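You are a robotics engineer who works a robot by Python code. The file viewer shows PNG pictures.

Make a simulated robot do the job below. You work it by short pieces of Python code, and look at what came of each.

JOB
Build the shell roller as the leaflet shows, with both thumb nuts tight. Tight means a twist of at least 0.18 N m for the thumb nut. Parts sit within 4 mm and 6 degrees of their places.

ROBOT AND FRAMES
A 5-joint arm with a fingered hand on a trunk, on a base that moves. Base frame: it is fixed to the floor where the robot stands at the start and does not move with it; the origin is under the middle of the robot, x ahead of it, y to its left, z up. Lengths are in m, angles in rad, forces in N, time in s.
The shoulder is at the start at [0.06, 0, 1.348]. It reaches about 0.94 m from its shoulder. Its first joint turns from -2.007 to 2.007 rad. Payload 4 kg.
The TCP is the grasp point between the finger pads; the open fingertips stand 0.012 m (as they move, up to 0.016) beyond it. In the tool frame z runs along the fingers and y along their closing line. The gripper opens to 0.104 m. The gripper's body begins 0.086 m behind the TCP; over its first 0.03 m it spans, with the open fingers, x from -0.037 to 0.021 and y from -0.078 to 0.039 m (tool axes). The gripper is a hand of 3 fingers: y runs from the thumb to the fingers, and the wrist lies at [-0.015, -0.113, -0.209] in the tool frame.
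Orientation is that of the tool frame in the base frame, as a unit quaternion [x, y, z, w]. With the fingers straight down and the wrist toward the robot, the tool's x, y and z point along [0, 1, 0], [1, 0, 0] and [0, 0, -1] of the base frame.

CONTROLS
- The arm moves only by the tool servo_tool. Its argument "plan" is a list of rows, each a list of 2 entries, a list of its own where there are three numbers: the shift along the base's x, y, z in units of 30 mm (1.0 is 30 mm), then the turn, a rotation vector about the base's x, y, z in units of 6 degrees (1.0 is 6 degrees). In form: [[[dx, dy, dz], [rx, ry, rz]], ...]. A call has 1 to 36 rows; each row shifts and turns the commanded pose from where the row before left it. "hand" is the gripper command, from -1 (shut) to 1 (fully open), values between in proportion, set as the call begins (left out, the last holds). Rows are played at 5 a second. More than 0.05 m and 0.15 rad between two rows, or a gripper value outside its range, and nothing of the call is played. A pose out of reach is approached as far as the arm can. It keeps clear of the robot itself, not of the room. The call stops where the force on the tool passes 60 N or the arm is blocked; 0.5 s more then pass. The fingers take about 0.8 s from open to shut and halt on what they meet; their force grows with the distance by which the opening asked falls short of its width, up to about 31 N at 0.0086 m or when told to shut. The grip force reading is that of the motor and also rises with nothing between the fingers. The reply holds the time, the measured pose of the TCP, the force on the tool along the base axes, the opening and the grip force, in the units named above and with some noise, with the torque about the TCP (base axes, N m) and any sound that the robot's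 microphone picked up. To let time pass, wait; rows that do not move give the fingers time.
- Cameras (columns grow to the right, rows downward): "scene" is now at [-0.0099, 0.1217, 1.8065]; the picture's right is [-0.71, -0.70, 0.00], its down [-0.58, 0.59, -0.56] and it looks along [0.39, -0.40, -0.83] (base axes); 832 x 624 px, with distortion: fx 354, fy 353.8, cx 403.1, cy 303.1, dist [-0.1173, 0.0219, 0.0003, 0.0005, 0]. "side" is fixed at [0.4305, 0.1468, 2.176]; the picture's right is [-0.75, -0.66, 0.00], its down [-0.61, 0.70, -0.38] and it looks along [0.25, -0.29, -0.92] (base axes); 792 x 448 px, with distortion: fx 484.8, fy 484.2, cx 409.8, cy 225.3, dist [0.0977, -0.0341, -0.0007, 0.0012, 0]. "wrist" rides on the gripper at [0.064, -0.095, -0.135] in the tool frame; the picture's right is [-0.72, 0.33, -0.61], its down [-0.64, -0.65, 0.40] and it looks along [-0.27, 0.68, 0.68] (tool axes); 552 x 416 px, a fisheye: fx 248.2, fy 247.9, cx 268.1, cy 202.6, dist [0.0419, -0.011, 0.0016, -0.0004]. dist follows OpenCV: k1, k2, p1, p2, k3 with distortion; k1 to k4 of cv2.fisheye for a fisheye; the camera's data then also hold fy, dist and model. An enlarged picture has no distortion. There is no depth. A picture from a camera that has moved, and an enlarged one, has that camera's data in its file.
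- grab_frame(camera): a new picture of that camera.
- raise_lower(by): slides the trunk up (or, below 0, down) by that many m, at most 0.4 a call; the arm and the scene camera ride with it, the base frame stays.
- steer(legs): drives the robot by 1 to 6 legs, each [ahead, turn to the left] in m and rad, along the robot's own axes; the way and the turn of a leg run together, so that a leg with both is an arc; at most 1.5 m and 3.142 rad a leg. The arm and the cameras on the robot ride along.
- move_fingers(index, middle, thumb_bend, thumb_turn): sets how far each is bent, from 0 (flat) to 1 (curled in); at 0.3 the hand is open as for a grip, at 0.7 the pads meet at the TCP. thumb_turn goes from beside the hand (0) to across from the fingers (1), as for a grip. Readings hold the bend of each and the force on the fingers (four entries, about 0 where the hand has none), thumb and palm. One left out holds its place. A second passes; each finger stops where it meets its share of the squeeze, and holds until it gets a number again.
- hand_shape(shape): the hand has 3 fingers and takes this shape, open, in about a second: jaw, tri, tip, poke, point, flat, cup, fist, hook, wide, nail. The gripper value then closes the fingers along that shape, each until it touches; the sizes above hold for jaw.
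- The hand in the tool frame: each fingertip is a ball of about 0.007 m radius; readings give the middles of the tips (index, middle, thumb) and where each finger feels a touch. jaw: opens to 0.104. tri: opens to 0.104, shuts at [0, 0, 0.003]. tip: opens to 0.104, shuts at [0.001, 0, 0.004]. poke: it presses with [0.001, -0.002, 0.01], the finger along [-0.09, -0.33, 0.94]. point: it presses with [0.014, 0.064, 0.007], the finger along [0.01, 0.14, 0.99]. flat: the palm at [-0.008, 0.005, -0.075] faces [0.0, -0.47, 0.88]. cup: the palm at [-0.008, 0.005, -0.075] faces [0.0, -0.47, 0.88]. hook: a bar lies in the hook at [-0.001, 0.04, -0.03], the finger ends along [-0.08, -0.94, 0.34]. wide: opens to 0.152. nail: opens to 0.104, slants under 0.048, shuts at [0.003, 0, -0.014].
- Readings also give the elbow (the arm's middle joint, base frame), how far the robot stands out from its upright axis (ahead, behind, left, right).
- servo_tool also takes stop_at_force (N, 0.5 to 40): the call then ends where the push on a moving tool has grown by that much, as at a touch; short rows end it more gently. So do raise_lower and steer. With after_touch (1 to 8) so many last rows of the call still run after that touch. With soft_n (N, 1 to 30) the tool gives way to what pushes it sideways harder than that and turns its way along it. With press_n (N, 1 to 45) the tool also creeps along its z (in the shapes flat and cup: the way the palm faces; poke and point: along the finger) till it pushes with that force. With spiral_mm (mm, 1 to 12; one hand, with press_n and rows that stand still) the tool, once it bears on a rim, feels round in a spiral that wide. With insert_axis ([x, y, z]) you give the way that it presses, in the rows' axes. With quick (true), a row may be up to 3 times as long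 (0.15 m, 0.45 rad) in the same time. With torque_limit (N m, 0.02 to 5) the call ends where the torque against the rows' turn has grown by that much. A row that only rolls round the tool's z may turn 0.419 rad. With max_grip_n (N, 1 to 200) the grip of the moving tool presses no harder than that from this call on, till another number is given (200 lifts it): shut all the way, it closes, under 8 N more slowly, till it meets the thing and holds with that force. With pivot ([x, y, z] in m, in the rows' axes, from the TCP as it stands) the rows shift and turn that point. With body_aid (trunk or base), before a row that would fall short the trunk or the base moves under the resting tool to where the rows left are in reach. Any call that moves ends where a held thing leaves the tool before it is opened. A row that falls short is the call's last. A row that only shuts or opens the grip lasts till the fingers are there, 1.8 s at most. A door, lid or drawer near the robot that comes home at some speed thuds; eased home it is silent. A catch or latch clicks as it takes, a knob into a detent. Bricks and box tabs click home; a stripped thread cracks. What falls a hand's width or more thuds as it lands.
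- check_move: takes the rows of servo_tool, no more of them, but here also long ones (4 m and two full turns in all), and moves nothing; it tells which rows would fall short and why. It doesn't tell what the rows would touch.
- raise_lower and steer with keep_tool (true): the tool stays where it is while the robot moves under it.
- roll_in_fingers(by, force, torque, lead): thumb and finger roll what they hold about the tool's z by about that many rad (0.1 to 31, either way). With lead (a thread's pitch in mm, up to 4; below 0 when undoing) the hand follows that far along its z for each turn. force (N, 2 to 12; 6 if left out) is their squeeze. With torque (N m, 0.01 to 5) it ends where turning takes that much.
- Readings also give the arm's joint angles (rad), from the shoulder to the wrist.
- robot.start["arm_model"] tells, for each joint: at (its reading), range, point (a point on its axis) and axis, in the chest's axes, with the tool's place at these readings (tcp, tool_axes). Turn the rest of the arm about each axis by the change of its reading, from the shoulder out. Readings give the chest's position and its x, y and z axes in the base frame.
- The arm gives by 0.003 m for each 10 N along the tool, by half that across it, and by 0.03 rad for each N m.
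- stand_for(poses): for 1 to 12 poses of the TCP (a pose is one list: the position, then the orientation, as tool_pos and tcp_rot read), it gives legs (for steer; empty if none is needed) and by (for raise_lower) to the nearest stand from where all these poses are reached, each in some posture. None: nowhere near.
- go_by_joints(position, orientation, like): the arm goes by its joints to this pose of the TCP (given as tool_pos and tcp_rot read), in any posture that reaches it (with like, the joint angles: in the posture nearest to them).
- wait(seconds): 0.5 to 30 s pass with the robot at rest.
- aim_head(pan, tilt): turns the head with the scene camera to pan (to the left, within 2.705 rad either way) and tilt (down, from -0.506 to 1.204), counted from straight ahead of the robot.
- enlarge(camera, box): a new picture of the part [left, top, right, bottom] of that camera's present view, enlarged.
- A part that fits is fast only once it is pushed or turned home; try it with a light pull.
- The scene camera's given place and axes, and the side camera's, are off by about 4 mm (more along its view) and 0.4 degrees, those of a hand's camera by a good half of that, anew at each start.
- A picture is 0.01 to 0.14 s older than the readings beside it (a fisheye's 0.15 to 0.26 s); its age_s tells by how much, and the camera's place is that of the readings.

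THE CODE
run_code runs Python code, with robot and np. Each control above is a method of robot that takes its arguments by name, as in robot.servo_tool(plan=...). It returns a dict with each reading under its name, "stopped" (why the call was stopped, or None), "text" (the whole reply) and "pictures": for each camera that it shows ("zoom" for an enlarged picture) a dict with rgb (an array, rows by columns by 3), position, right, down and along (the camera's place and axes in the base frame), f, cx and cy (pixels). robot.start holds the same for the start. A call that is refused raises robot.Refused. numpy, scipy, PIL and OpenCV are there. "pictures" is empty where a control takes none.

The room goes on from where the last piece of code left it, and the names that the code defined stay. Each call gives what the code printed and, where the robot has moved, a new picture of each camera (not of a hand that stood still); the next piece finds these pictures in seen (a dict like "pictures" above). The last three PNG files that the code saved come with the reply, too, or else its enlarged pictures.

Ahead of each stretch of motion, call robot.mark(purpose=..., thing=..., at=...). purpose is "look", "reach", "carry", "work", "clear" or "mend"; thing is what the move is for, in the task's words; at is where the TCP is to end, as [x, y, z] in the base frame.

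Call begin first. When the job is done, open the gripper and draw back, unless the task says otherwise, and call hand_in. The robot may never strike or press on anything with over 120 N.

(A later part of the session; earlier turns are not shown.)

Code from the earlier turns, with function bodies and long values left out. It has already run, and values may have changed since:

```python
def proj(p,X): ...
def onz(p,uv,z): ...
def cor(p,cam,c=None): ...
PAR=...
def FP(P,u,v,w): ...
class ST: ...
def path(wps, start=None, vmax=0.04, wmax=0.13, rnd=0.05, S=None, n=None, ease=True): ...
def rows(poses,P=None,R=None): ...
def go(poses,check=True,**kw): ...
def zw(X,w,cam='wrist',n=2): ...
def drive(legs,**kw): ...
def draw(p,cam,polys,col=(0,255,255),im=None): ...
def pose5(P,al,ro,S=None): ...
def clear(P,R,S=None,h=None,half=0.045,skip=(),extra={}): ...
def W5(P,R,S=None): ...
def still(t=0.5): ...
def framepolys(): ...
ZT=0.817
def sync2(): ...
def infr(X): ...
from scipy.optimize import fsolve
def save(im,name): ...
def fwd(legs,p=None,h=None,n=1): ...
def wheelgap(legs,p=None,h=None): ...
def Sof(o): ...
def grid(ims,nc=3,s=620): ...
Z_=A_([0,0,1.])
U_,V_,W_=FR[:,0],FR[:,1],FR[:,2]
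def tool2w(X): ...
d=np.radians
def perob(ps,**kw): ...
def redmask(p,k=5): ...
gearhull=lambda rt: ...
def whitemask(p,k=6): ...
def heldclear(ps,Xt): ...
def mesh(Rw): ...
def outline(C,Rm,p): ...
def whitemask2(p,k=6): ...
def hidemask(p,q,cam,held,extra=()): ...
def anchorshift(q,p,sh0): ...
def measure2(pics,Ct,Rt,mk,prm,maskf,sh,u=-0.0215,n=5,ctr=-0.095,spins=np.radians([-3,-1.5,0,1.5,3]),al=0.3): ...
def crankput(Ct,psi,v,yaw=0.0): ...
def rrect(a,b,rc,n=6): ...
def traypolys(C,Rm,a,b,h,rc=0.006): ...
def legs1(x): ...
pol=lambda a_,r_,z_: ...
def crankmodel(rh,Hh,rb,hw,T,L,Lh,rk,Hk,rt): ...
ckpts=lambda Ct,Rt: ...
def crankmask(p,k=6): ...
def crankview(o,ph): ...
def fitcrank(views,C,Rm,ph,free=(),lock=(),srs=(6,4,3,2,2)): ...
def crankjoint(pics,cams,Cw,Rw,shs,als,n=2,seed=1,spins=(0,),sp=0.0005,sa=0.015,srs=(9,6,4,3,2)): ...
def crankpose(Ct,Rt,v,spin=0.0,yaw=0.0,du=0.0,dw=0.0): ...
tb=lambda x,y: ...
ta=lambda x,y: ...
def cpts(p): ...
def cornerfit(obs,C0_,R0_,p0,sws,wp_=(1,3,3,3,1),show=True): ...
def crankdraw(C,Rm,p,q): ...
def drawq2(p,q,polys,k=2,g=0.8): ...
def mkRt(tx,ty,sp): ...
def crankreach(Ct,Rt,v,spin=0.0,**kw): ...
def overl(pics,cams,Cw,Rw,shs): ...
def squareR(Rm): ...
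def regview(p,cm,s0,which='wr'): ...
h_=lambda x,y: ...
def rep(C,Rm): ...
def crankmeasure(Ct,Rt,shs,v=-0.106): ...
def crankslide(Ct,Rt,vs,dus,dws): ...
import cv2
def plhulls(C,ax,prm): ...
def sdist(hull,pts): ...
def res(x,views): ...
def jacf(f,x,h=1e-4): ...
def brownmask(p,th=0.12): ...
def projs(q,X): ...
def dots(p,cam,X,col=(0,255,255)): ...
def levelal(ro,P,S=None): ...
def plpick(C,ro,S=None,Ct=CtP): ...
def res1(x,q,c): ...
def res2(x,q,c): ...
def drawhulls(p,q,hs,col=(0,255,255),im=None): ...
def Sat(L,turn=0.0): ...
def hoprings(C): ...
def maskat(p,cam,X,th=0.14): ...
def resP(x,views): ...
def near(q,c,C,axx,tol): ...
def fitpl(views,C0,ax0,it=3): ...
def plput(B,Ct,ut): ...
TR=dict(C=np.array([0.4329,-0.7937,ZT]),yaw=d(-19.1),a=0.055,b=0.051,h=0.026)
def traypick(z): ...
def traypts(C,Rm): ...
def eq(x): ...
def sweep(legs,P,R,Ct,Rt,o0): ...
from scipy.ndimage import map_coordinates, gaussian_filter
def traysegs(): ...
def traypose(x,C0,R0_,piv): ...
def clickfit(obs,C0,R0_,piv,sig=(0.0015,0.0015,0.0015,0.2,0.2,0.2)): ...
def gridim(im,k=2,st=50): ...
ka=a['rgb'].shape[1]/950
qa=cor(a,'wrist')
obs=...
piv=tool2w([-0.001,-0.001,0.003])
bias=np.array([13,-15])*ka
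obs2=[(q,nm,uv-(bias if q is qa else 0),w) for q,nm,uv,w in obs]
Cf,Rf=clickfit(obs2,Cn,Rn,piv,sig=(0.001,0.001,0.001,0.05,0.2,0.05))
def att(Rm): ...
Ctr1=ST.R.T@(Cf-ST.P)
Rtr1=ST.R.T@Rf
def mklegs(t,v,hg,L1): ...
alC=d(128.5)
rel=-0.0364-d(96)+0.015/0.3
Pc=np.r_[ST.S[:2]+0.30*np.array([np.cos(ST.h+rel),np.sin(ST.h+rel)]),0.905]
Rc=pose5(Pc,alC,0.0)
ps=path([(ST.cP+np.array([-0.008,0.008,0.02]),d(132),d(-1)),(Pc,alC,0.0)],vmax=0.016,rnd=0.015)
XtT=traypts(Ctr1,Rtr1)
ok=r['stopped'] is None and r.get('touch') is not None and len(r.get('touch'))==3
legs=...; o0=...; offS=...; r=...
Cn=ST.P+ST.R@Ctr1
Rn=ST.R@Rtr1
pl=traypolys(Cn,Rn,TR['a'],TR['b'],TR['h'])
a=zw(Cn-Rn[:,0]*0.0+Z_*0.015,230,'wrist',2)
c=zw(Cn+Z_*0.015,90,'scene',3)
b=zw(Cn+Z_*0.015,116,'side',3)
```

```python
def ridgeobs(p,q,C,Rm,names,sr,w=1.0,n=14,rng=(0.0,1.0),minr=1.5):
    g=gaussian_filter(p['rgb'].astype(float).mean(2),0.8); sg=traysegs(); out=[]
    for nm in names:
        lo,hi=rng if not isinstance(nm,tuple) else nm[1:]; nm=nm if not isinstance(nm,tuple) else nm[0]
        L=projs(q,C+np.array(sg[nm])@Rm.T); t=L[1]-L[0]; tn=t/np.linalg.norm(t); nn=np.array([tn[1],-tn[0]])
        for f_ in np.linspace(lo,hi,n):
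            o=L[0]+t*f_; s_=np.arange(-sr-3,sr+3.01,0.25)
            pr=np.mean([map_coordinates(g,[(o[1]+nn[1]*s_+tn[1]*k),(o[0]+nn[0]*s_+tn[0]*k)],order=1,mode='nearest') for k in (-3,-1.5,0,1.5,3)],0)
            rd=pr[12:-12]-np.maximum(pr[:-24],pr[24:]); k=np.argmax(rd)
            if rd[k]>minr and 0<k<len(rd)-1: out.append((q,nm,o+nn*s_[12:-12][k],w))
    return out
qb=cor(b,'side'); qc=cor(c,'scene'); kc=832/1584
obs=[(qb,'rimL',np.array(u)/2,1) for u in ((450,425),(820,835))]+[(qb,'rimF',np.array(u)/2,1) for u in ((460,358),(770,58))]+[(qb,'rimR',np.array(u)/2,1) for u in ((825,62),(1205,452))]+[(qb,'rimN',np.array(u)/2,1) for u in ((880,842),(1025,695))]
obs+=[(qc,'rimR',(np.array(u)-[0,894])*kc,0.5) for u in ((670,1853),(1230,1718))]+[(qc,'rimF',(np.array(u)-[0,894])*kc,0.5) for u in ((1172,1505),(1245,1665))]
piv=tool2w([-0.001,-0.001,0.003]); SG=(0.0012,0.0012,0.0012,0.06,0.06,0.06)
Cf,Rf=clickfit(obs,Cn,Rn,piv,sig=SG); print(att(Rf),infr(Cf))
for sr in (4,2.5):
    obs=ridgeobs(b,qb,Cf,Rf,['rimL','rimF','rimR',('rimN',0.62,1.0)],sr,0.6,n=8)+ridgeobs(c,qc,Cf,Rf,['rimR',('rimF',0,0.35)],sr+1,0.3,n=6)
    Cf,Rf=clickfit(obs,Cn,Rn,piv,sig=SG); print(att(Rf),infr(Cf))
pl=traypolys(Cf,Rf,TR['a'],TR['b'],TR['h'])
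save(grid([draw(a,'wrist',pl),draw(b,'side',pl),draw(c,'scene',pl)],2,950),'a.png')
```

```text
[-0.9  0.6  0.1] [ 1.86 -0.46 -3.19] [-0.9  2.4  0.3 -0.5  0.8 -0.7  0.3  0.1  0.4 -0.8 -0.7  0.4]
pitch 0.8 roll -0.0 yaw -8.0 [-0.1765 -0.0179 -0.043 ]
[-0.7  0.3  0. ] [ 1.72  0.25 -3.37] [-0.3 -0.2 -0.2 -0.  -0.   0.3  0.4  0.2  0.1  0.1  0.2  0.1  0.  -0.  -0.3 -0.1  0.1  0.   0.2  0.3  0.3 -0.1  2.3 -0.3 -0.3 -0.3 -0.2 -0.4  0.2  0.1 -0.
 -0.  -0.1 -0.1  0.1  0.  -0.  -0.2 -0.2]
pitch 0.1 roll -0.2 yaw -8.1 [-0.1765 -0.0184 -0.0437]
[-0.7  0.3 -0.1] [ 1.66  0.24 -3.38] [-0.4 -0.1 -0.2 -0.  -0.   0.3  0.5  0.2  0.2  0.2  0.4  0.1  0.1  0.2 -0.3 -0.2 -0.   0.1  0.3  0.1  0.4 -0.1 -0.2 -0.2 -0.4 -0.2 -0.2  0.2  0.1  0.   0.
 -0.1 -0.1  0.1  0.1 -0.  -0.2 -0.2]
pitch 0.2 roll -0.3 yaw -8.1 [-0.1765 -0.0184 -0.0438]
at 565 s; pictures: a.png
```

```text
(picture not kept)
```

```python
Ctr2=ST.R.T@(Cf-ST.P); Rtr2=ST.R.T@Rf; print(Ctr2,ST.r['fingertips'])
for pl_ in framepolys(): print(np.round([infr(x) for x in pl_],4).tolist())
fw=zw(FP(PAR,-0.02,0.02,-0.08),130,'wrist',3); fs=zw(FP(PAR,0,0,-0.07),110,'side',3)
zb=0.826-0.9299
ext=[np.array([FP(PAR,u,v,w) for u,v in ((-0.065,-0.09),(0.065,-0.09),(0.065,0.09),(-0.065,0.09),(-0.065,-0.09))]) for w in (zb,ZT-0.9299)]
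ext+=[np.array([FP(PAR,u,v,zb) for u,v in ((-0.055,-0.051),(0.055,-0.051),(0.055,0.051),(-0.055,0.051),(-0.055,-0.051))])]
ext+=[np.array([FP(PAR,-0.065,v,zb),FP(PAR,0.065,v,zb)]) for v in (-0.0543,0.0543)]
save(grid([draw(fw,'wrist',ext+framepolys()),draw(fs,'side',ext+framepolys())],2,1000),'a.png')
```

```text
[-0.0064  0.0477  0.0324] [[0.0054, 0.0051, 0.004], [-0.0099, 0.0041, 0.0027], [0.0009, -0.0076, 0.0028]]
[[0.0397, 0.0677, 0.0], [0.0397, 0.0543, 0.0], [0.029, 0.0543, 0.0], [0.029, 0.0677, 0.0], [0.0397, 0.0677, 0.0]]
[[0.0141, 0.0677, 0.0], [0.0141, 0.0543, 0.0], [-0.0141, 0.0543, 0.0], [-0.0141, 0.0677, 0.0], [0.0141, 0.0677, 0.0]]
[[-0.029, 0.0677, 0.0], [-0.029, 0.0543, 0.0], [-0.0397, 0.0543, 0.0], [-0.0397, 0.0677, 0.0], [-0.029, 0.0677, 0.0]]
[[-0.0001, 0.0635, 0.0301], [-0.0004, 0.0635, 0.0301], [-0.0007, 0.0634, 0.0301], [-0.001, 0.0633, 0.0301], [-0.0013, 0.0631, 0.0301], [-0.0016, 0.0629, 0.0301], [-0.0018, 0.0627, 0.0301], [-0.002, 0.0625, 0.0301], [-0.0022, 0.0622, 0.0301], [-0.0023, 0.0619, 0.0301], [-0.0024, 0.0616, 0.0301], [-0.0025, 0.0612, 0.0301], [-0.0025, 0.0609, 0.0301], [-0.0025, 0.0606, 0.0301], [-0.0024, 0.0603, 0.0301], [-0.0023, 0.06, 0.0301], [-0.0021, 0.0597, 0.0301], [-0.0019, 0.0594, 0.0301], [-0.0017, 0.0592, 0.0301], [-0.0014, 0.059, 0.0301], [-0.0012, 0.0588, 0.0301], [-0.0009, 0.0587, 0.0301], [-0.0006, 0.0586, 0.0301], [-0.0002, 0.0585, 0.0301], [0.0001, 0.0585, 0.0301], [0.0004, 0.0585, 0.0301], [0.0007, 0.0586, 0.0301], [0.001, 0.0587, 0.0301], [0.0013, 0.0589, 0.0301], [0.0016, 0.0591, 0.0301], [0.0018, 0.0593, 0.0301], [0.002, 0.0596, 0.0301], [0.0022, 0.0598, 0.0301], [0.0023, 0.0601, 0.0301], [0.0024, 0.0604, 0.0301], [0.0025, 0.0608, 0.0301], [0.0025, 0.0611, 0.0301], [0.0025, 0.0614, 0.0301], [0.0024, 0.0617, 0.0301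], [0.0023, 0.062, 0.0301], [0.0021, 0.0623, 0.0301], [0.0019, 0.0626, 0.0301], [0.0017, 0.0628, 0.0301], [0.0014, 0.063, 0.0301], [0.0012, 0.0632, 0.0301], [0.0009, 0.0633, 0.0301], [0.0006, 0.0634, 0.0301], [0.0002, 0.0635, 0.0301], [-0.0001, 0.0635, 0.0301]]
[[0.0397, -0.0543, 0.0], [0.0397, -0.0677, 0.0], [0.029, -0.0677, 0.0], [0.029, -0.0543, 0.0], [0.0397, -0.0543, 0.0]]
[[0.0141, -0.0543, 0.0], [0.0141, -0.0677, 0.0], [-0.0141, -0.0677, 0.0], [-0.0141, -0.0543, 0.0], [0.0141, -0.0543, 0.0]]
[[-0.029, -0.0543, 0.0], [-0.029, -0.0677, 0.0], [-0.0397, -0.0677, 0.0], [-0.0397, -0.0543, 0.0], [-0.029, -0.0543, 0.0]]
[[-0.0001, -0.0585, 0.0301], [-0.0004, -0.0585, 0.0301], [-0.0007, -0.0586, 0.0301], [-0.001, -0.0587, 0.0301], [-0.0013, -0.0589, 0.0301], [-0.0016, -0.0591, 0.0301], [-0.0018, -0.0593, 0.0301], [-0.002, -0.0596, 0.0301], [-0.0022, -0.0598, 0.0301], [-0.0023, -0.0601, 0.0301], [-0.0024, -0.0604, 0.0301], [-0.0025, -0.0608, 0.0301], [-0.0025, -0.0611, 0.0301], [-0.0025, -0.0614, 0.0301], [-0.0024, -0.0617, 0.0301], [-0.0023, -0.062, 0.0301], [-0.0021, -0.0623, 0.0301], [-0.0019, -0.0626, 0.0301], [-0.0017, -0.0628, 0.0301], [-0.0014, -0.063, 0.0301], [-0.0012, -0.0632, 0.0301], [-0.0009, -0.0633, 0.0301], [-0.0006, -0.0634, 0.0301], [-0.0002, -0.0635, 0.0301], [0.0001, -0.0635, 0.0301], [0.0004, -0.0635, 0.0301], [0.0007, -0.0634, 0.0301], [0.001, -0.0633, 0.0301], [0.0013, -0.0631, 0.0301], [0.0016, -0.0629, 0.0301], [0.0018, -0.0627, 0.0301], [0.002, -0.0625, 0.0301], [0.0022, -0.0622, 0.0301], [0.0023, -0.0619, 0.0301], [0.0024, -0.0616, 0.0301], [0.0025, -0.0612, 0.0301], [0.0025, -0.0609, 0.0301], [0.0025, -0.0606, 0.0301], [0.0024, -0.0603, 0.0301], [0.0023, -0.06, 0.0301], [0.0021, -0.0597, 0.0301], [0.0019, -0.0594, 0.0301], [0.0017, -0.0592, 0.0301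], [0.0014, -0.059, 0.0301], [0.0012, -0.0588, 0.0301], [0.0009, -0.0587, 0.0301], [0.0006, -0.0586, 0.0301], [0.0002, -0.0585, 0.0301], [-0.0001, -0.0585, 0.0301]]
at 565 s; pictures: a.png
```

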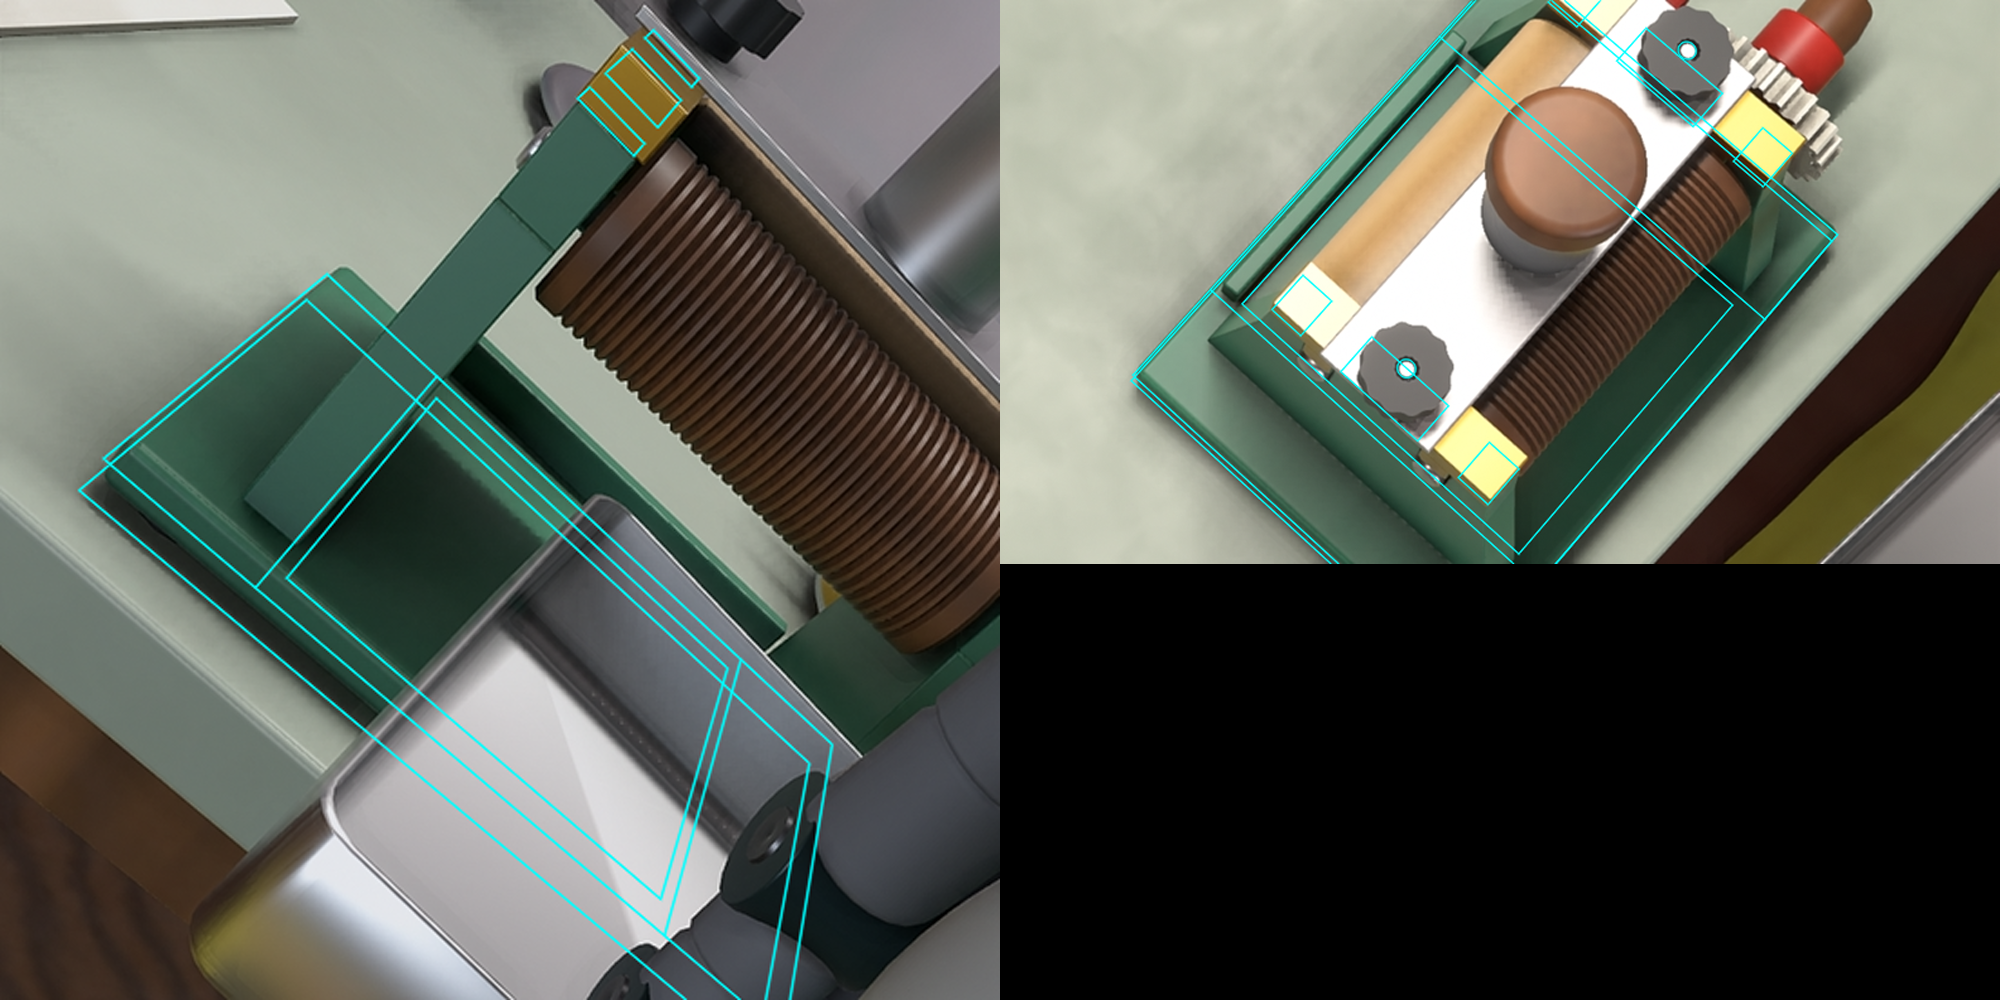

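```python
def onv(q,uv,v):
    X0=onz(q,uv,0.80); X1=onz(q,uv,0.95); a0,a1=infr(X0),infr(X1); t=(v-a0[1])/(a1[1]-a0[1]); return a0+t*(a1-a0)+np.array([0,0,0.9299])
qw=cor(fw,'wrist'); kw_=fw['rgb'].shape[1]/1000
print('wrist inner foot',onv(qw,np.array([295,541])*kw_,0.0543),'outer foot',onv(qw,np.array([245,498])*kw_,0.0677))
print('wrist top outer',onv(qw,np.array([582,101])*kw_,0.0677),'top inner',onv(qw,np.array([640,163])*kw_,0.0543))
print('scene inner foot',onv(qc,(np.array([1333,1562])-[0,894])*kc,-0.0543),'outer',onv(qc,(np.array([1380,1635])-[0,894])*kc,-0.0677))
qs=cor(fs,'side'); ks=fs['rgb'].shape[1]/1000
print('side inner foot',onv(qs,np.array([745,290])*ks,-0.0543),'outer',onv(qs,np.array([772,258])*ks,-0.0677),'left back outer',onv(qs,np.array([209,340])*ks,0.0677))
f2=zw(FP(PAR,-0.05,0.065,-0.10),56,'wrist',3); f3=zw(FP(PAR,0.055,0.0,-0.09),60,'side',3)
im=f2['rgb'].copy(); 
ims=[draw(f2,'wrist',[np.array([FP(PAR,-0.053,0.0543,z-0.9299),FP(PAR,-0.053,0.0677,z-0.9299)]) for z in (0.826,0.830,0.834)]+[np.array([FP(PAR,-0.065,0.09,z-0.9299),FP(PAR,-0.065,0.02,z-0.9299)]) for z in (0.817,0.830)]),f3['rgb']]
save(grid(ims,2,900),'a.png')
```

```text
wrist inner foot [-0.0645  0.0543  0.8395] outer foot [-0.0183  0.0677  0.8115]
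wrist top outer [-0.0074  0.0677  0.9213] top inner [-0.1914  0.0543  0.9711]
scene inner foot [-0.0573 -0.0543  0.839 ] outer [-0.0579 -0.0677  0.8405]
side inner foot [-0.0551 -0.0543  0.8363] outer [-0.0549 -0.0677  0.8359] left back outer [0.0543 0.0677 0.8341]
at 565 s; pictures: a.png
```

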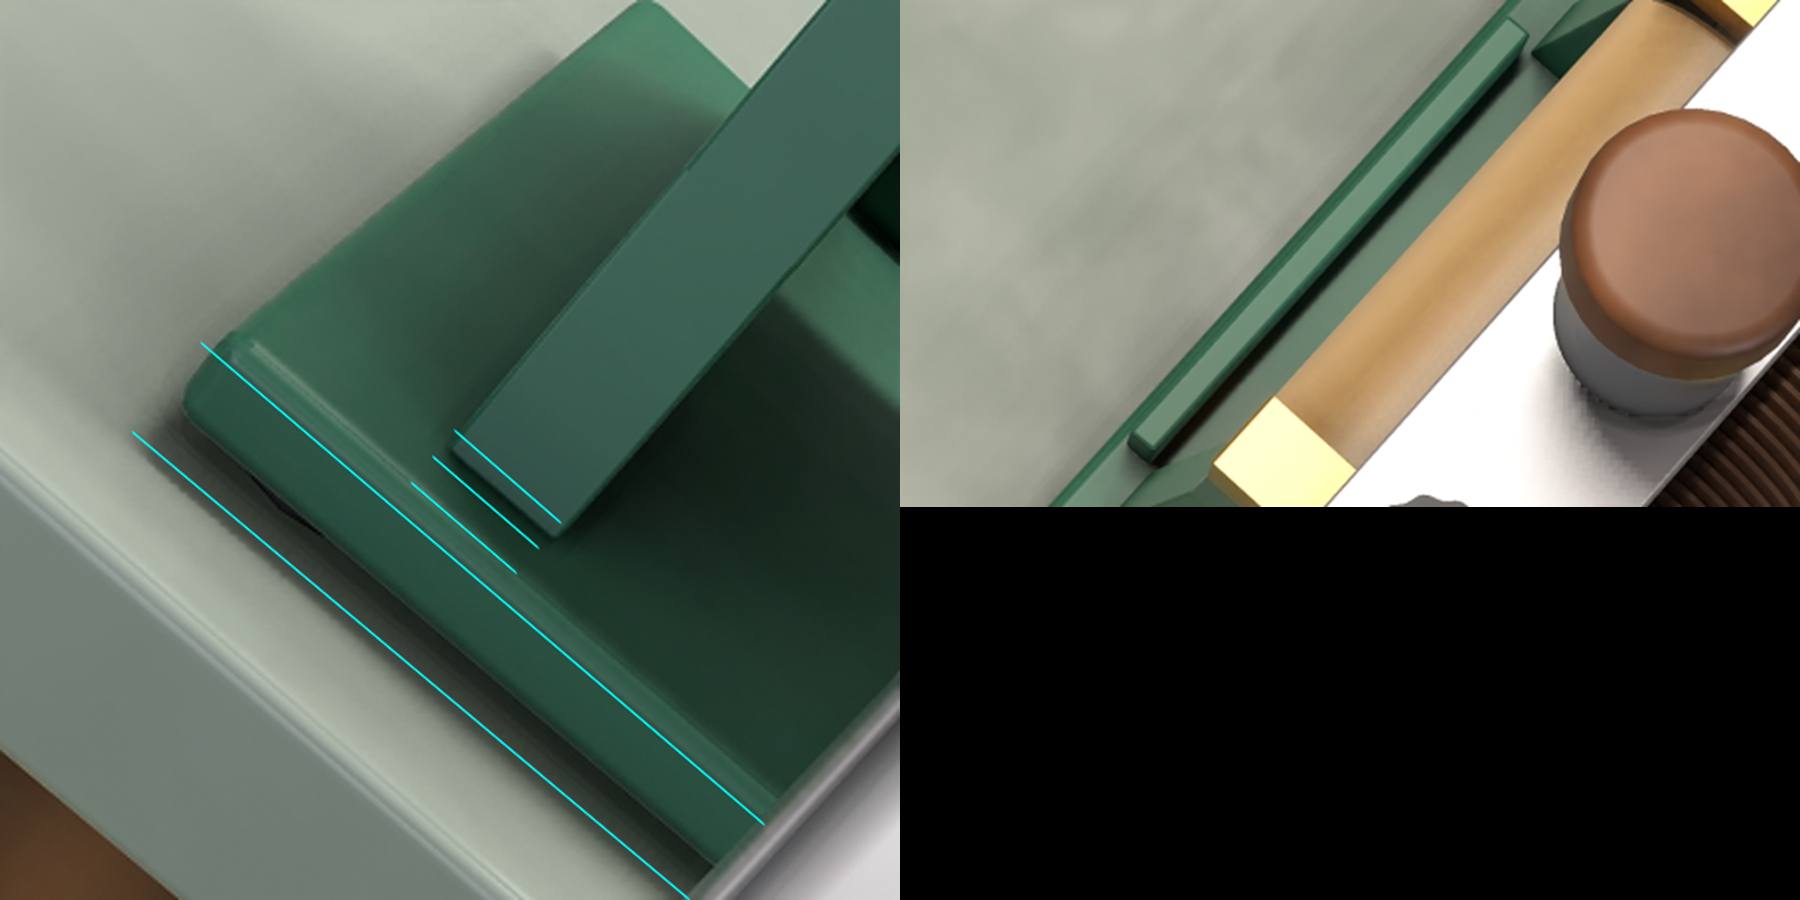

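```python
ZB=0.833
def trayput(u,v,z,yawres,pitch,Ct,Rt):
    C=FP(PAR,u,v,z-0.9299)
    def f(x):
        R=pose5(x[:3],x[3],x[4]); Rm=R@Rt
        return np.r_[x[:3]+R@Ct-C,np.arctan2(Rm[1,0],Rm[0,0])-(-0.0364+yawres),Rm[2,0]-np.sin(pitch)]
    x=fsolve(f,np.r_[ST.P,W5(ST.P,ST.R)[1:]]); R=pose5(x[:3],x[3],x[4]); return x[:3],R,x[3],x[4]
for u in (-0.117,-0.051):
    P,R,al_,ro_=trayput(u,0.0,ZB+0.007,d(-1.0),d(0.3),Ctr2,Rtr2); print(u,infr(P),np.degrees([al_,ro_]),att(R@Rtr2),clear(P,R,half=0.007)[:3])
Pe,Re,ale,roe=trayput(-0.117,0.001,ZB+0.0075,d(-1.0),d(0.3),Ctr2,Rtr2)
off=ST.cP-ST.P; print(off)
ps=path([(Pe+off-U_*0.022+Z_*0.008,ale,roe),(Pe+off,ale,roe)],vmax=0.016,rnd=0.02)
for p,R in ps: print(np.round(infr(p),3),end=' ')
XtT=traypts(Ctr2,Rtr2); heldclear(ps,XtT)
r=go(ps); r=still()
Cn=ST.P+ST.R@Ctr2; Rn=ST.R@Rtr2; print(infr(Cn),att(Rn),r['fingertips'])
def traylook(Cn,Rn,names=('rimL','rimF','rimR',('rimN',0.62,1.0)),cn=('rimR',('rimF',0,0.35))):
    b=zw(Cn+Z_*0.02+U_*0.01,116,'side',3); c=zw(Cn+Z_*0.015+U_*0.02-V_*0.03,80,'scene',3); a=zw(Cn+Z_*0.015+U_*0.03+V_*0.02,190,'wrist',2)
    qb=cor(b,'side'); qc=cor(c,'scene'); piv=tool2w([-0.001,-0.001,0.003]); Cf,Rf=Cn,Rn
    for sr in (9,4,2.5):
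        obs=ridgeobs(b,qb,Cf,Rf,names,sr,0.6,n=8,minr=6)+ridgeobs(c,qc,Cf,Rf,cn,sr+1,0.3,n=6,minr=6)
        Cf,Rf=clickfit(obs,Cn,Rn,piv,sig=SG)
    print(att(Rf),infr(Cf),'far corners v',[round(infr(Cf+Rf@np.array([0.049,s*0.051,0.013]))[1],4) for s in (1,-1)])
    pl=traypolys(Cf,Rf,TR['a'],TR['b'],TR['h'])
    save(grid([a['rgb'],draw(b,'side',pl),draw(c,'scene',pl),draw(a,'wrist',pl)],2,950),'a.png')
    return Cf,Rf
Cf,Rf=traylook(Cn,Rn)
```

```text
-0.117 [-0.1715  0.0039 -0.0706] [128.6182  -3.2131] pitch 0.3 roll -2.8 yaw -3.1 [(0.029, 'table', 'thumb'), (0.077, 'frame', 'f1'), (0.091, 'wgear', 'f2')]
-0.051 [-0.1055  0.004  -0.0707] [128.6287  -3.5296] pitch 0.3 roll -3.1 yaw -3.1 [(0.029, 'frame', 'f1'), (0.029, 'table', 'thumb'), (0.046, 'caps', 'f1')]
[ 0.0016 -0.0003  0.0003]
[-0.226 -0.01  -0.027] [-0.219 -0.007 -0.034] [-0.21  -0.003 -0.043] [-0.201  0.001 -0.052] [-0.191  0.003 -0.06 ] [-0.18   0.004 -0.066] [-0.173  0.005 -0.069] [-0.17   0.005 -0.07 ] held [(0.008, 'frame', 7), (0.038, 'wgear', 7), (0.05, 'crank', 7), (0.058, 'shafts', 7), (0.078, 'caps', 7), (0.078, 'rgear', 7), (0.093, 'hopper', 7)]
t 567.6 stop None P [ 0.2947 -0.1721  0.8585] dP mm [ 0.4 -1.  -1.6] dR deg [ 0.06 -0.09 -0.14] F [0.4, -0.6, -0.3] T [-0.02, 0.05, -0.02] w 0.0003 gf 30.4 ff [18.0, 9.6, 0.0, 0.1, 27.5, 0.0]
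{'touch': [[0.0064, 0.0008, 0.0036], [-0.0104, -0.0006, 0.0018], [0.0008, -0.0027, 0.0034]], "joints allow a turn about the tool's z of": [0.0, 0.0], 'stops so far': 1}
[-0.1151 -0.0004 -0.0906] pitch 0.4 roll -2.6 yaw -3.3 [[0.0054, 0.0051, 0.004], [-0.0099, 0.0041, 0.0027], [0.0009, -0.0076, 0.0028]]
[-1.6  0.4  0.1] [ 0.6  -0.52 -0.01] [-1.  -0.7 -0.5  1.1  0.4  0.3  0.3  0.3  0.1  0.3  0.3  0.3 -0.3 -0.3 -0.1 -0.   0.1  0.1  0.2  0.7 -0.2 -0.  -0.2 -0.2 -0.3 -0.3 -0.2 -0.3  0.3  0.3  0.3
  0.2  0.1  0.2  0.1  0.1 -0.  -0.1]
[-1.6  0.4 -0.1] [ 0.03 -0.34 -0.02] [-1.2  0.2 -0.8  0.7  0.3  0.1  0.3  0.3  0.2  0.2  0.3  0.3 -0.4 -0.1  0.   0.   0.   0.3  0.4 -0.1  0.  -0.3 -0.4 -0.2 -0.2 -0.2 -0.1  0.3  0.2  0.1  0.1
 -0.   0.1  0.1 -0.  -0.  -0.1]
[-1.6  0.4 -0.1] [ 0.   -0.37 -0.03] [-1.2  0.2 -0.7  0.8  0.3  0.3  0.3  0.3  0.1  0.3  0.3  0.3 -0.3 -0.2 -0.   0.   0.   0.3  0.5 -0.2 -0.  -0.2 -0.3 -0.3 -0.2 -0.3 -0.1  0.3  0.1  0.1  0.1
  0.   0.   0.1  0.  -0.1 -0.1]
pitch 0.8 roll -2.6 yaw -3.3 [-0.1166 -0.0001 -0.0903] far corners v [np.float64(0.0504), np.float64(-0.0515)]
at 568 s; pictures: scene, wrist, side, a.png
```

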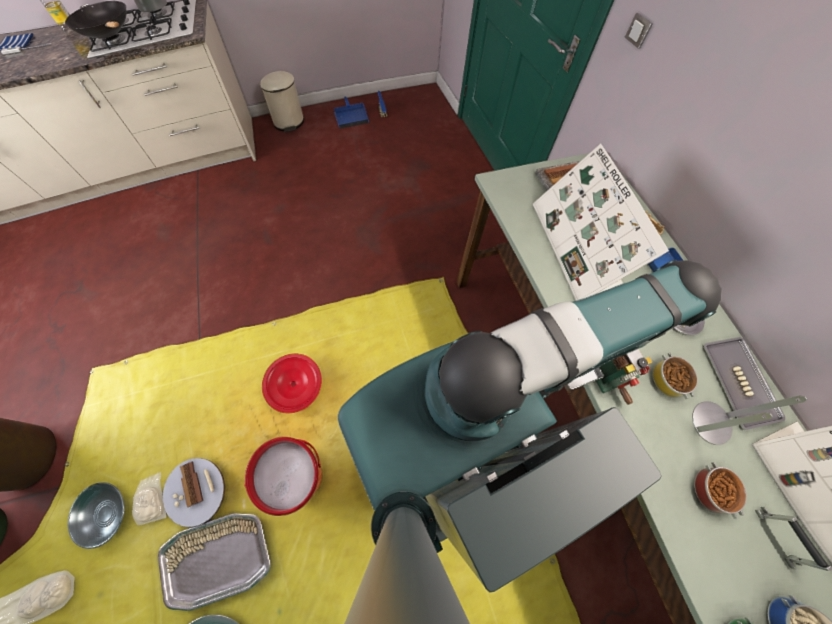

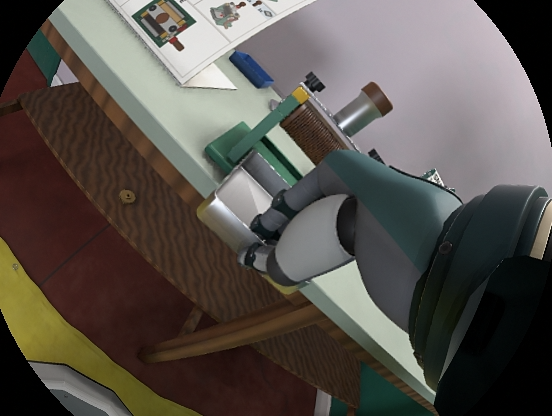

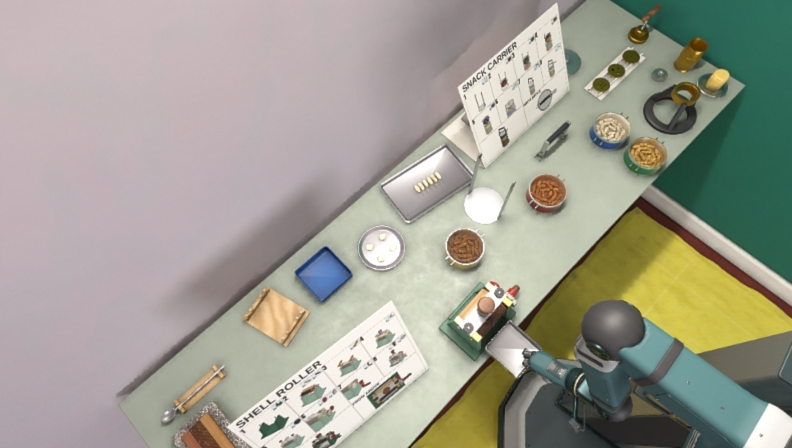

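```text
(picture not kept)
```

```python
Ctr3=ST.R.T@(Cf-ST.P); Rtr3=ST.R.T@Rf
m5=W5(ST.P,ST.R); c5=W5(ST.cP,ST.cR); ps=[]
us=list(np.linspace(-0.1116,-0.0566,12))+[-0.0530,-0.0510,-0.0505,-0.0505,-0.0505]
zs=[0.0066]*6+list(np.linspace(0.0064,0.0048,6))+[0.004,0.003,0.002,0.001,0.0005]
for u,z in zip(us,zs):
    P,R,al_,ro_=trayput(u,0.0006,ZB+z,d(-1.2),d(0.5),Ctr3,Rtr3); X=ST.cP+P-ST.P
    ps.append((X,pose5(X,c5[1]+al_-m5[1],c5[2]+ro_-m5[2])))
print(infr(ps[-1][0]),np.degrees(W5(*ps[-1])[1:]))
r=go(ps,stop_at_force=3.0); r=still(); print(r.get('mean force'),r['torque'],r.get('touch'))
Cn=ST.P+ST.R@Ctr3; Rn=ST.R@Rtr3; print(infr(Cn),att(Rn),'tcp',infr(ST.P))
b=zw(Cn+Z_*0.02,116,'side',3); c=zw(Cn+Z_*0.015-V_*0.03,80,'scene',3); a=zw(Cn+Z_*0.025+V_*0.02,210,'wrist',2)
pl=traypolys(Cn,Rn,TR['a'],TR['b'],TR['h'])
save(grid([a['rgb'],draw(b,'side',pl),draw(c,'scene',pl),draw(a,'wrist',pl)],2,950),'a.png')
```

```text
[-0.1037  0.0053 -0.0756] [128.8835  -3.2349]
t 569.5 stop stopped in row 4: the force on the tool changed by as much as was asked; the commanded pose now lies on the row's line, as far along as the tool got P [ 0.3058 -0.1709  0.8616] dP mm [-54.7   1.9   7.3] dR deg [ 0.38 -0.2   0.03] F [0.4, -0.2, -0.4] T [-0.03, 0.03, 0.0] w 0.0003 gf 30.2 ff [18.7, 10.3, 0.0, 0.0, 29.0, 0.1]
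{'touch': [[0.0059, -0.0014, 0.0021], [-0.0109, 0.0, 0.0026], [-0.0002, -0.0038, 0.0026]], "joints allow a turn about the tool's z of": [0.0, 0.0], 'stops so far': 1, 'stopped in row 4': "the force on the tool changed by as much as was asked; the commanded pose now lies on the row's line, as far along as the tool got"}
[0.27, -0.63, -0.83] [0.0, 0.01, -0.01] [[0.0067, 0.0008, 0.0018], [-0.0098, -0.0003, 0.0022], [-0.0003, -0.0041, 0.0032]]
[-0.1056  0.0014 -0.0878] pitch 0.6 roll -2.6 yaw -3.2 tcp [-0.1586  0.005  -0.0687]
at 570 s; pictures: scene, wrist, side, a.png
```

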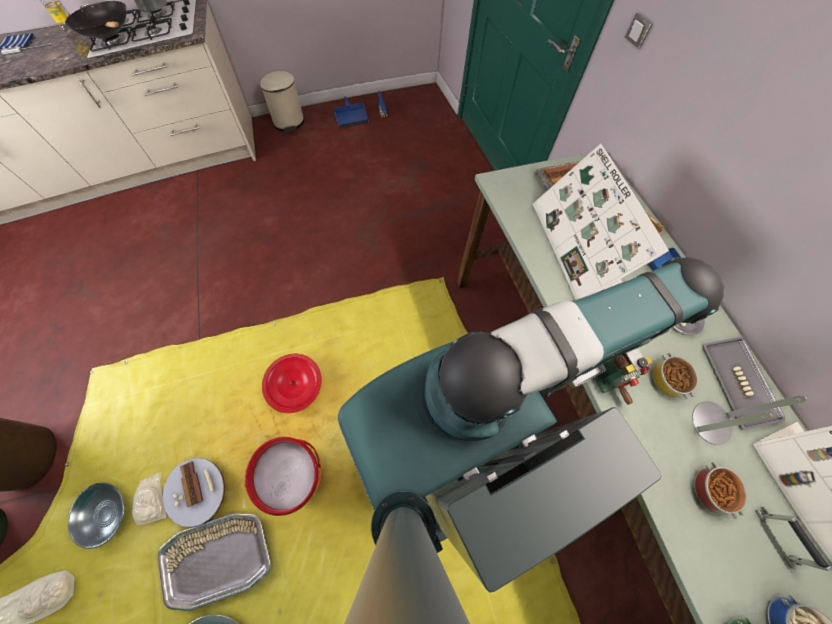

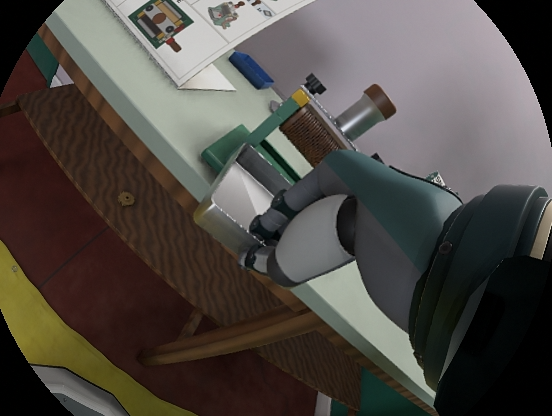

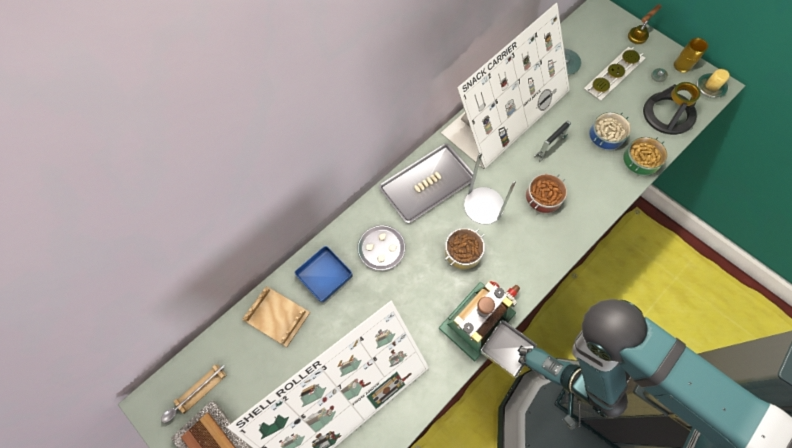

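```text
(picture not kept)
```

```python
qb=cor(b,'side'); qc=cor(c,'scene'); qa=cor(a,'wrist'); kb=b['rgb'].shape[1]/950; kc=c['rgb'].shape[1]/950; ka=a['rgb'].shape[1]/950
obs=[(qb,'rimL',np.array(u)*kb,1) for u in ((262,330),(505,515))]+[(qb,'rimF',np.array(u)*kb,1) for u in ((255,290),(398,72))]+[(qb,'rimR',np.array(u)*kb,1) for u in ((440,70),(680,240))]+[(qb,'rimN',np.array(u)*kb,1) for u in ((540,505),(590,440))]
obs+=[(qc,'rimR',(np.array(u)-[0,950])*kc,0.5) for u in ((370,1402),(680,1245))]
piv=tool2w([-0.001,-0.001,0.003]); SG=(0.0015,0.0015,0.0015,0.08,0.08,0.2)
Cf,Rf=clickfit(obs,Cn,Rn,piv,sig=SG); print(att(Rf),infr(Cf))
for sr in (4,2.5):
    obs=ridgeobs(b,qb,Cf,Rf,['rimL','rimF','rimR',('rimN',0.62,1.0)],sr,0.6,n=8,minr=4)+ridgeobs(c,qc,Cf,Rf,['rimR',('rimF',0,0.15)],sr+1,0.3,n=6,minr=4)
    Cf,Rf=clickfit(obs,Cn,Rn,piv,sig=SG); print(att(Rf),infr(Cf))
for s_ in (1,-1): print([np.round(infr(Cf+Rf@np.array([0.055,s_*0.051,z]))+[0,0,0.9299],4) for z in (0,0.026)])
pl=traypolys(Cf,Rf,TR['a'],TR['b'],TR['h'])
def wallpolys():
    out=[]
    for v in (0.0543,0.0677,-0.0543,-0.0677): out.append(np.array([FP(PAR,-0.0547,v,ZB-0.9299),FP(PAR,-0.0397,v,-0.021),FP(PAR,-0.0397,v,0)]))
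    for v0,v1 in ((0.0543,0.0677),(-0.0543,-0.0677)): out.append(np.array([FP(PAR,-0.0547,v0,ZB-0.9299),FP(PAR,-0.0547,v1,ZB-0.9299)]))
    return out
fs2=zw(FP(PAR,0,0,-0.07),110,'side',3)
print(np.abs(fs2['rgb'][:150,:400].astype(float)-fs['rgb'][:150,:400]).mean())
def sh(p,p0,box):
    x0,y0,x1,y1=box; A=cv2.cvtColor(p['rgb'][y0:y1,x0:x1],cv2.COLOR_RGB2GRAY).astype(np.float32); B=cv2.cvtColor(p0['rgb'][y0:y1,x0:x1],cv2.COLOR_RGB2GRAY).astype(np.float32)
    return np.round(cv2.phaseCorrelate(B,A,cv2.createHanningWindow(A.shape[::-1],cv2.CV_32F))[0],2)
print('frame shift px (2.7 px/mm)',sh(fs2,fs,(200,200,400,400)),sh(fs2,fs,(480,0,680,150)))
save(grid([draw(a,'wrist',pl+wallpolys()),draw(b,'side',pl+wallpolys()),draw(c,'scene',pl+wallpolys()),draw(fs2,'side',framepolys()+wallpolys())],2,950),'a.png')
```

```text
[-1.4 -1.9  1. ] [-6.9   1.03  6.84] [-0.2  2.7  1.5 -4.3 -0.2 -1.4 -0.8  3.4  0.4 -0.5]
pitch -0.5 roll -9.5 yaw 3.6 [-0.1072  0.0038 -0.0875]
[-0.7  0.  -1. ] [ 0.22 -0.63  6.68] [-0.2 -0.1  0.1  0.3  0.2  0.1  0.3  0.4  0.1  0.3  0.   0.4  0.2  0.4 -0.2 -0.1 -0.2 -0.2 -0.1 -0.2 -0.3 -0.2 -0.2 -0.1 -0.1 -0.2 -0.1 -0.1]
pitch 1.2 roll -2.4 yaw 3.5 [-0.1062  0.0077 -0.0882]
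[-0.8 -0.1 -0.9] [ 0.02 -0.38  6.67] [-0.  -0.2 -0.1 -0.1  0.3  0.1  0.1  0.4  0.3  0.1  0.3  0.1  0.3 -0.2 -0.1  0.1  0.2  0.2  0.1  0.3 -0.  -0.2 -0.3 -0.3 -0.2 -0.2 -0.2 -0.2 -0.1 -0.1 -0.
 -0.2 -0.1  0.  -0.3 -0.4  0.7]
pitch 1.0 roll -2.6 yaw 3.4 [-0.1063  0.0075 -0.0884]
[array([-0.0565,  0.0635,  0.8402]), array([-0.057 ,  0.0647,  0.8662])]
[array([-0.0467, -0.0379,  0.8448]), array([-0.0473, -0.0368,  0.8708])]
1.793411111111111
frame shift px (2.7 px/mm) [-0. -0.] [-0.01  0.  ]
at 570 s; pictures: a.png
```

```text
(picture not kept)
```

```python
XL=FP(PAR,-0.052,0.058,0.845-0.9299); XR=FP(PAR,-0.052,-0.058,0.845-0.9299)
zl=zw(XL,56,'side',4); zr=zw(XR,56,'side',4); zwl=zw(XL+Z_*0.01,60,'wrist',3); zcr=zw(XR,56,'scene',4)
def crop(im,p,cam,X,h=110,k=4):
    u,v=proj(cor(p,cam),X); u,v=int(u),int(v); H,W=im.shape[:2]; u=min(max(u,h),W-h); v=min(max(v,h),H-h)
    return cv2.resize(im[v-h:v+h,u-h:u+h],None,fx=k,fy=k,interpolation=cv2.INTER_CUBIC)
def ov(p,cam,X,polys,h=110,k=4,g=0.6):
    q=cor(p,cam); u,v=proj(q,X); u,v=int(u),int(v); H,W=p['rgb'].shape[:2]; u=min(max(u,h),W-h); v=min(max(v,h),H-h)
    im=cv2.resize(p['rgb'][v-h:v+h,u-h:u+h],None,fx=k,fy=k,interpolation=cv2.INTER_CUBIC); im=(255*(im/255.)**g).astype(np.uint8); im=np.ascontiguousarray(im)
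    for P_ in polys:
        L=(projs(q,np.asarray(P_))-[u-h,v-h]+0.5)*k-0.5
        for i in range(len(L)-1):
            n=max(2,int(np.linalg.norm(L[i+1]-L[i])/10))
            for t in np.linspace(0,1,min(n,400)): 
                x,y=L[i]+(L[i+1]-L[i])*t
                if 0<=x<im.shape[1] and 0<=y<im.shape[0]: cv2.circle(im,(int(round(x)),int(round(y))),1,(255,0,255),-1)
    return im
wp=wallpolys()
save(grid([ov(zl,'side',XL,wp),ov(zr,'side',XR,wp),ov(zwl,'wrist',XL+Z_*0.01,wp,h=220,k=2),ov(zcr,'scene',XR,wp,h=146,k=3)],2,880),'a.png')
```

```text
at 570 s; pictures: a.png
```

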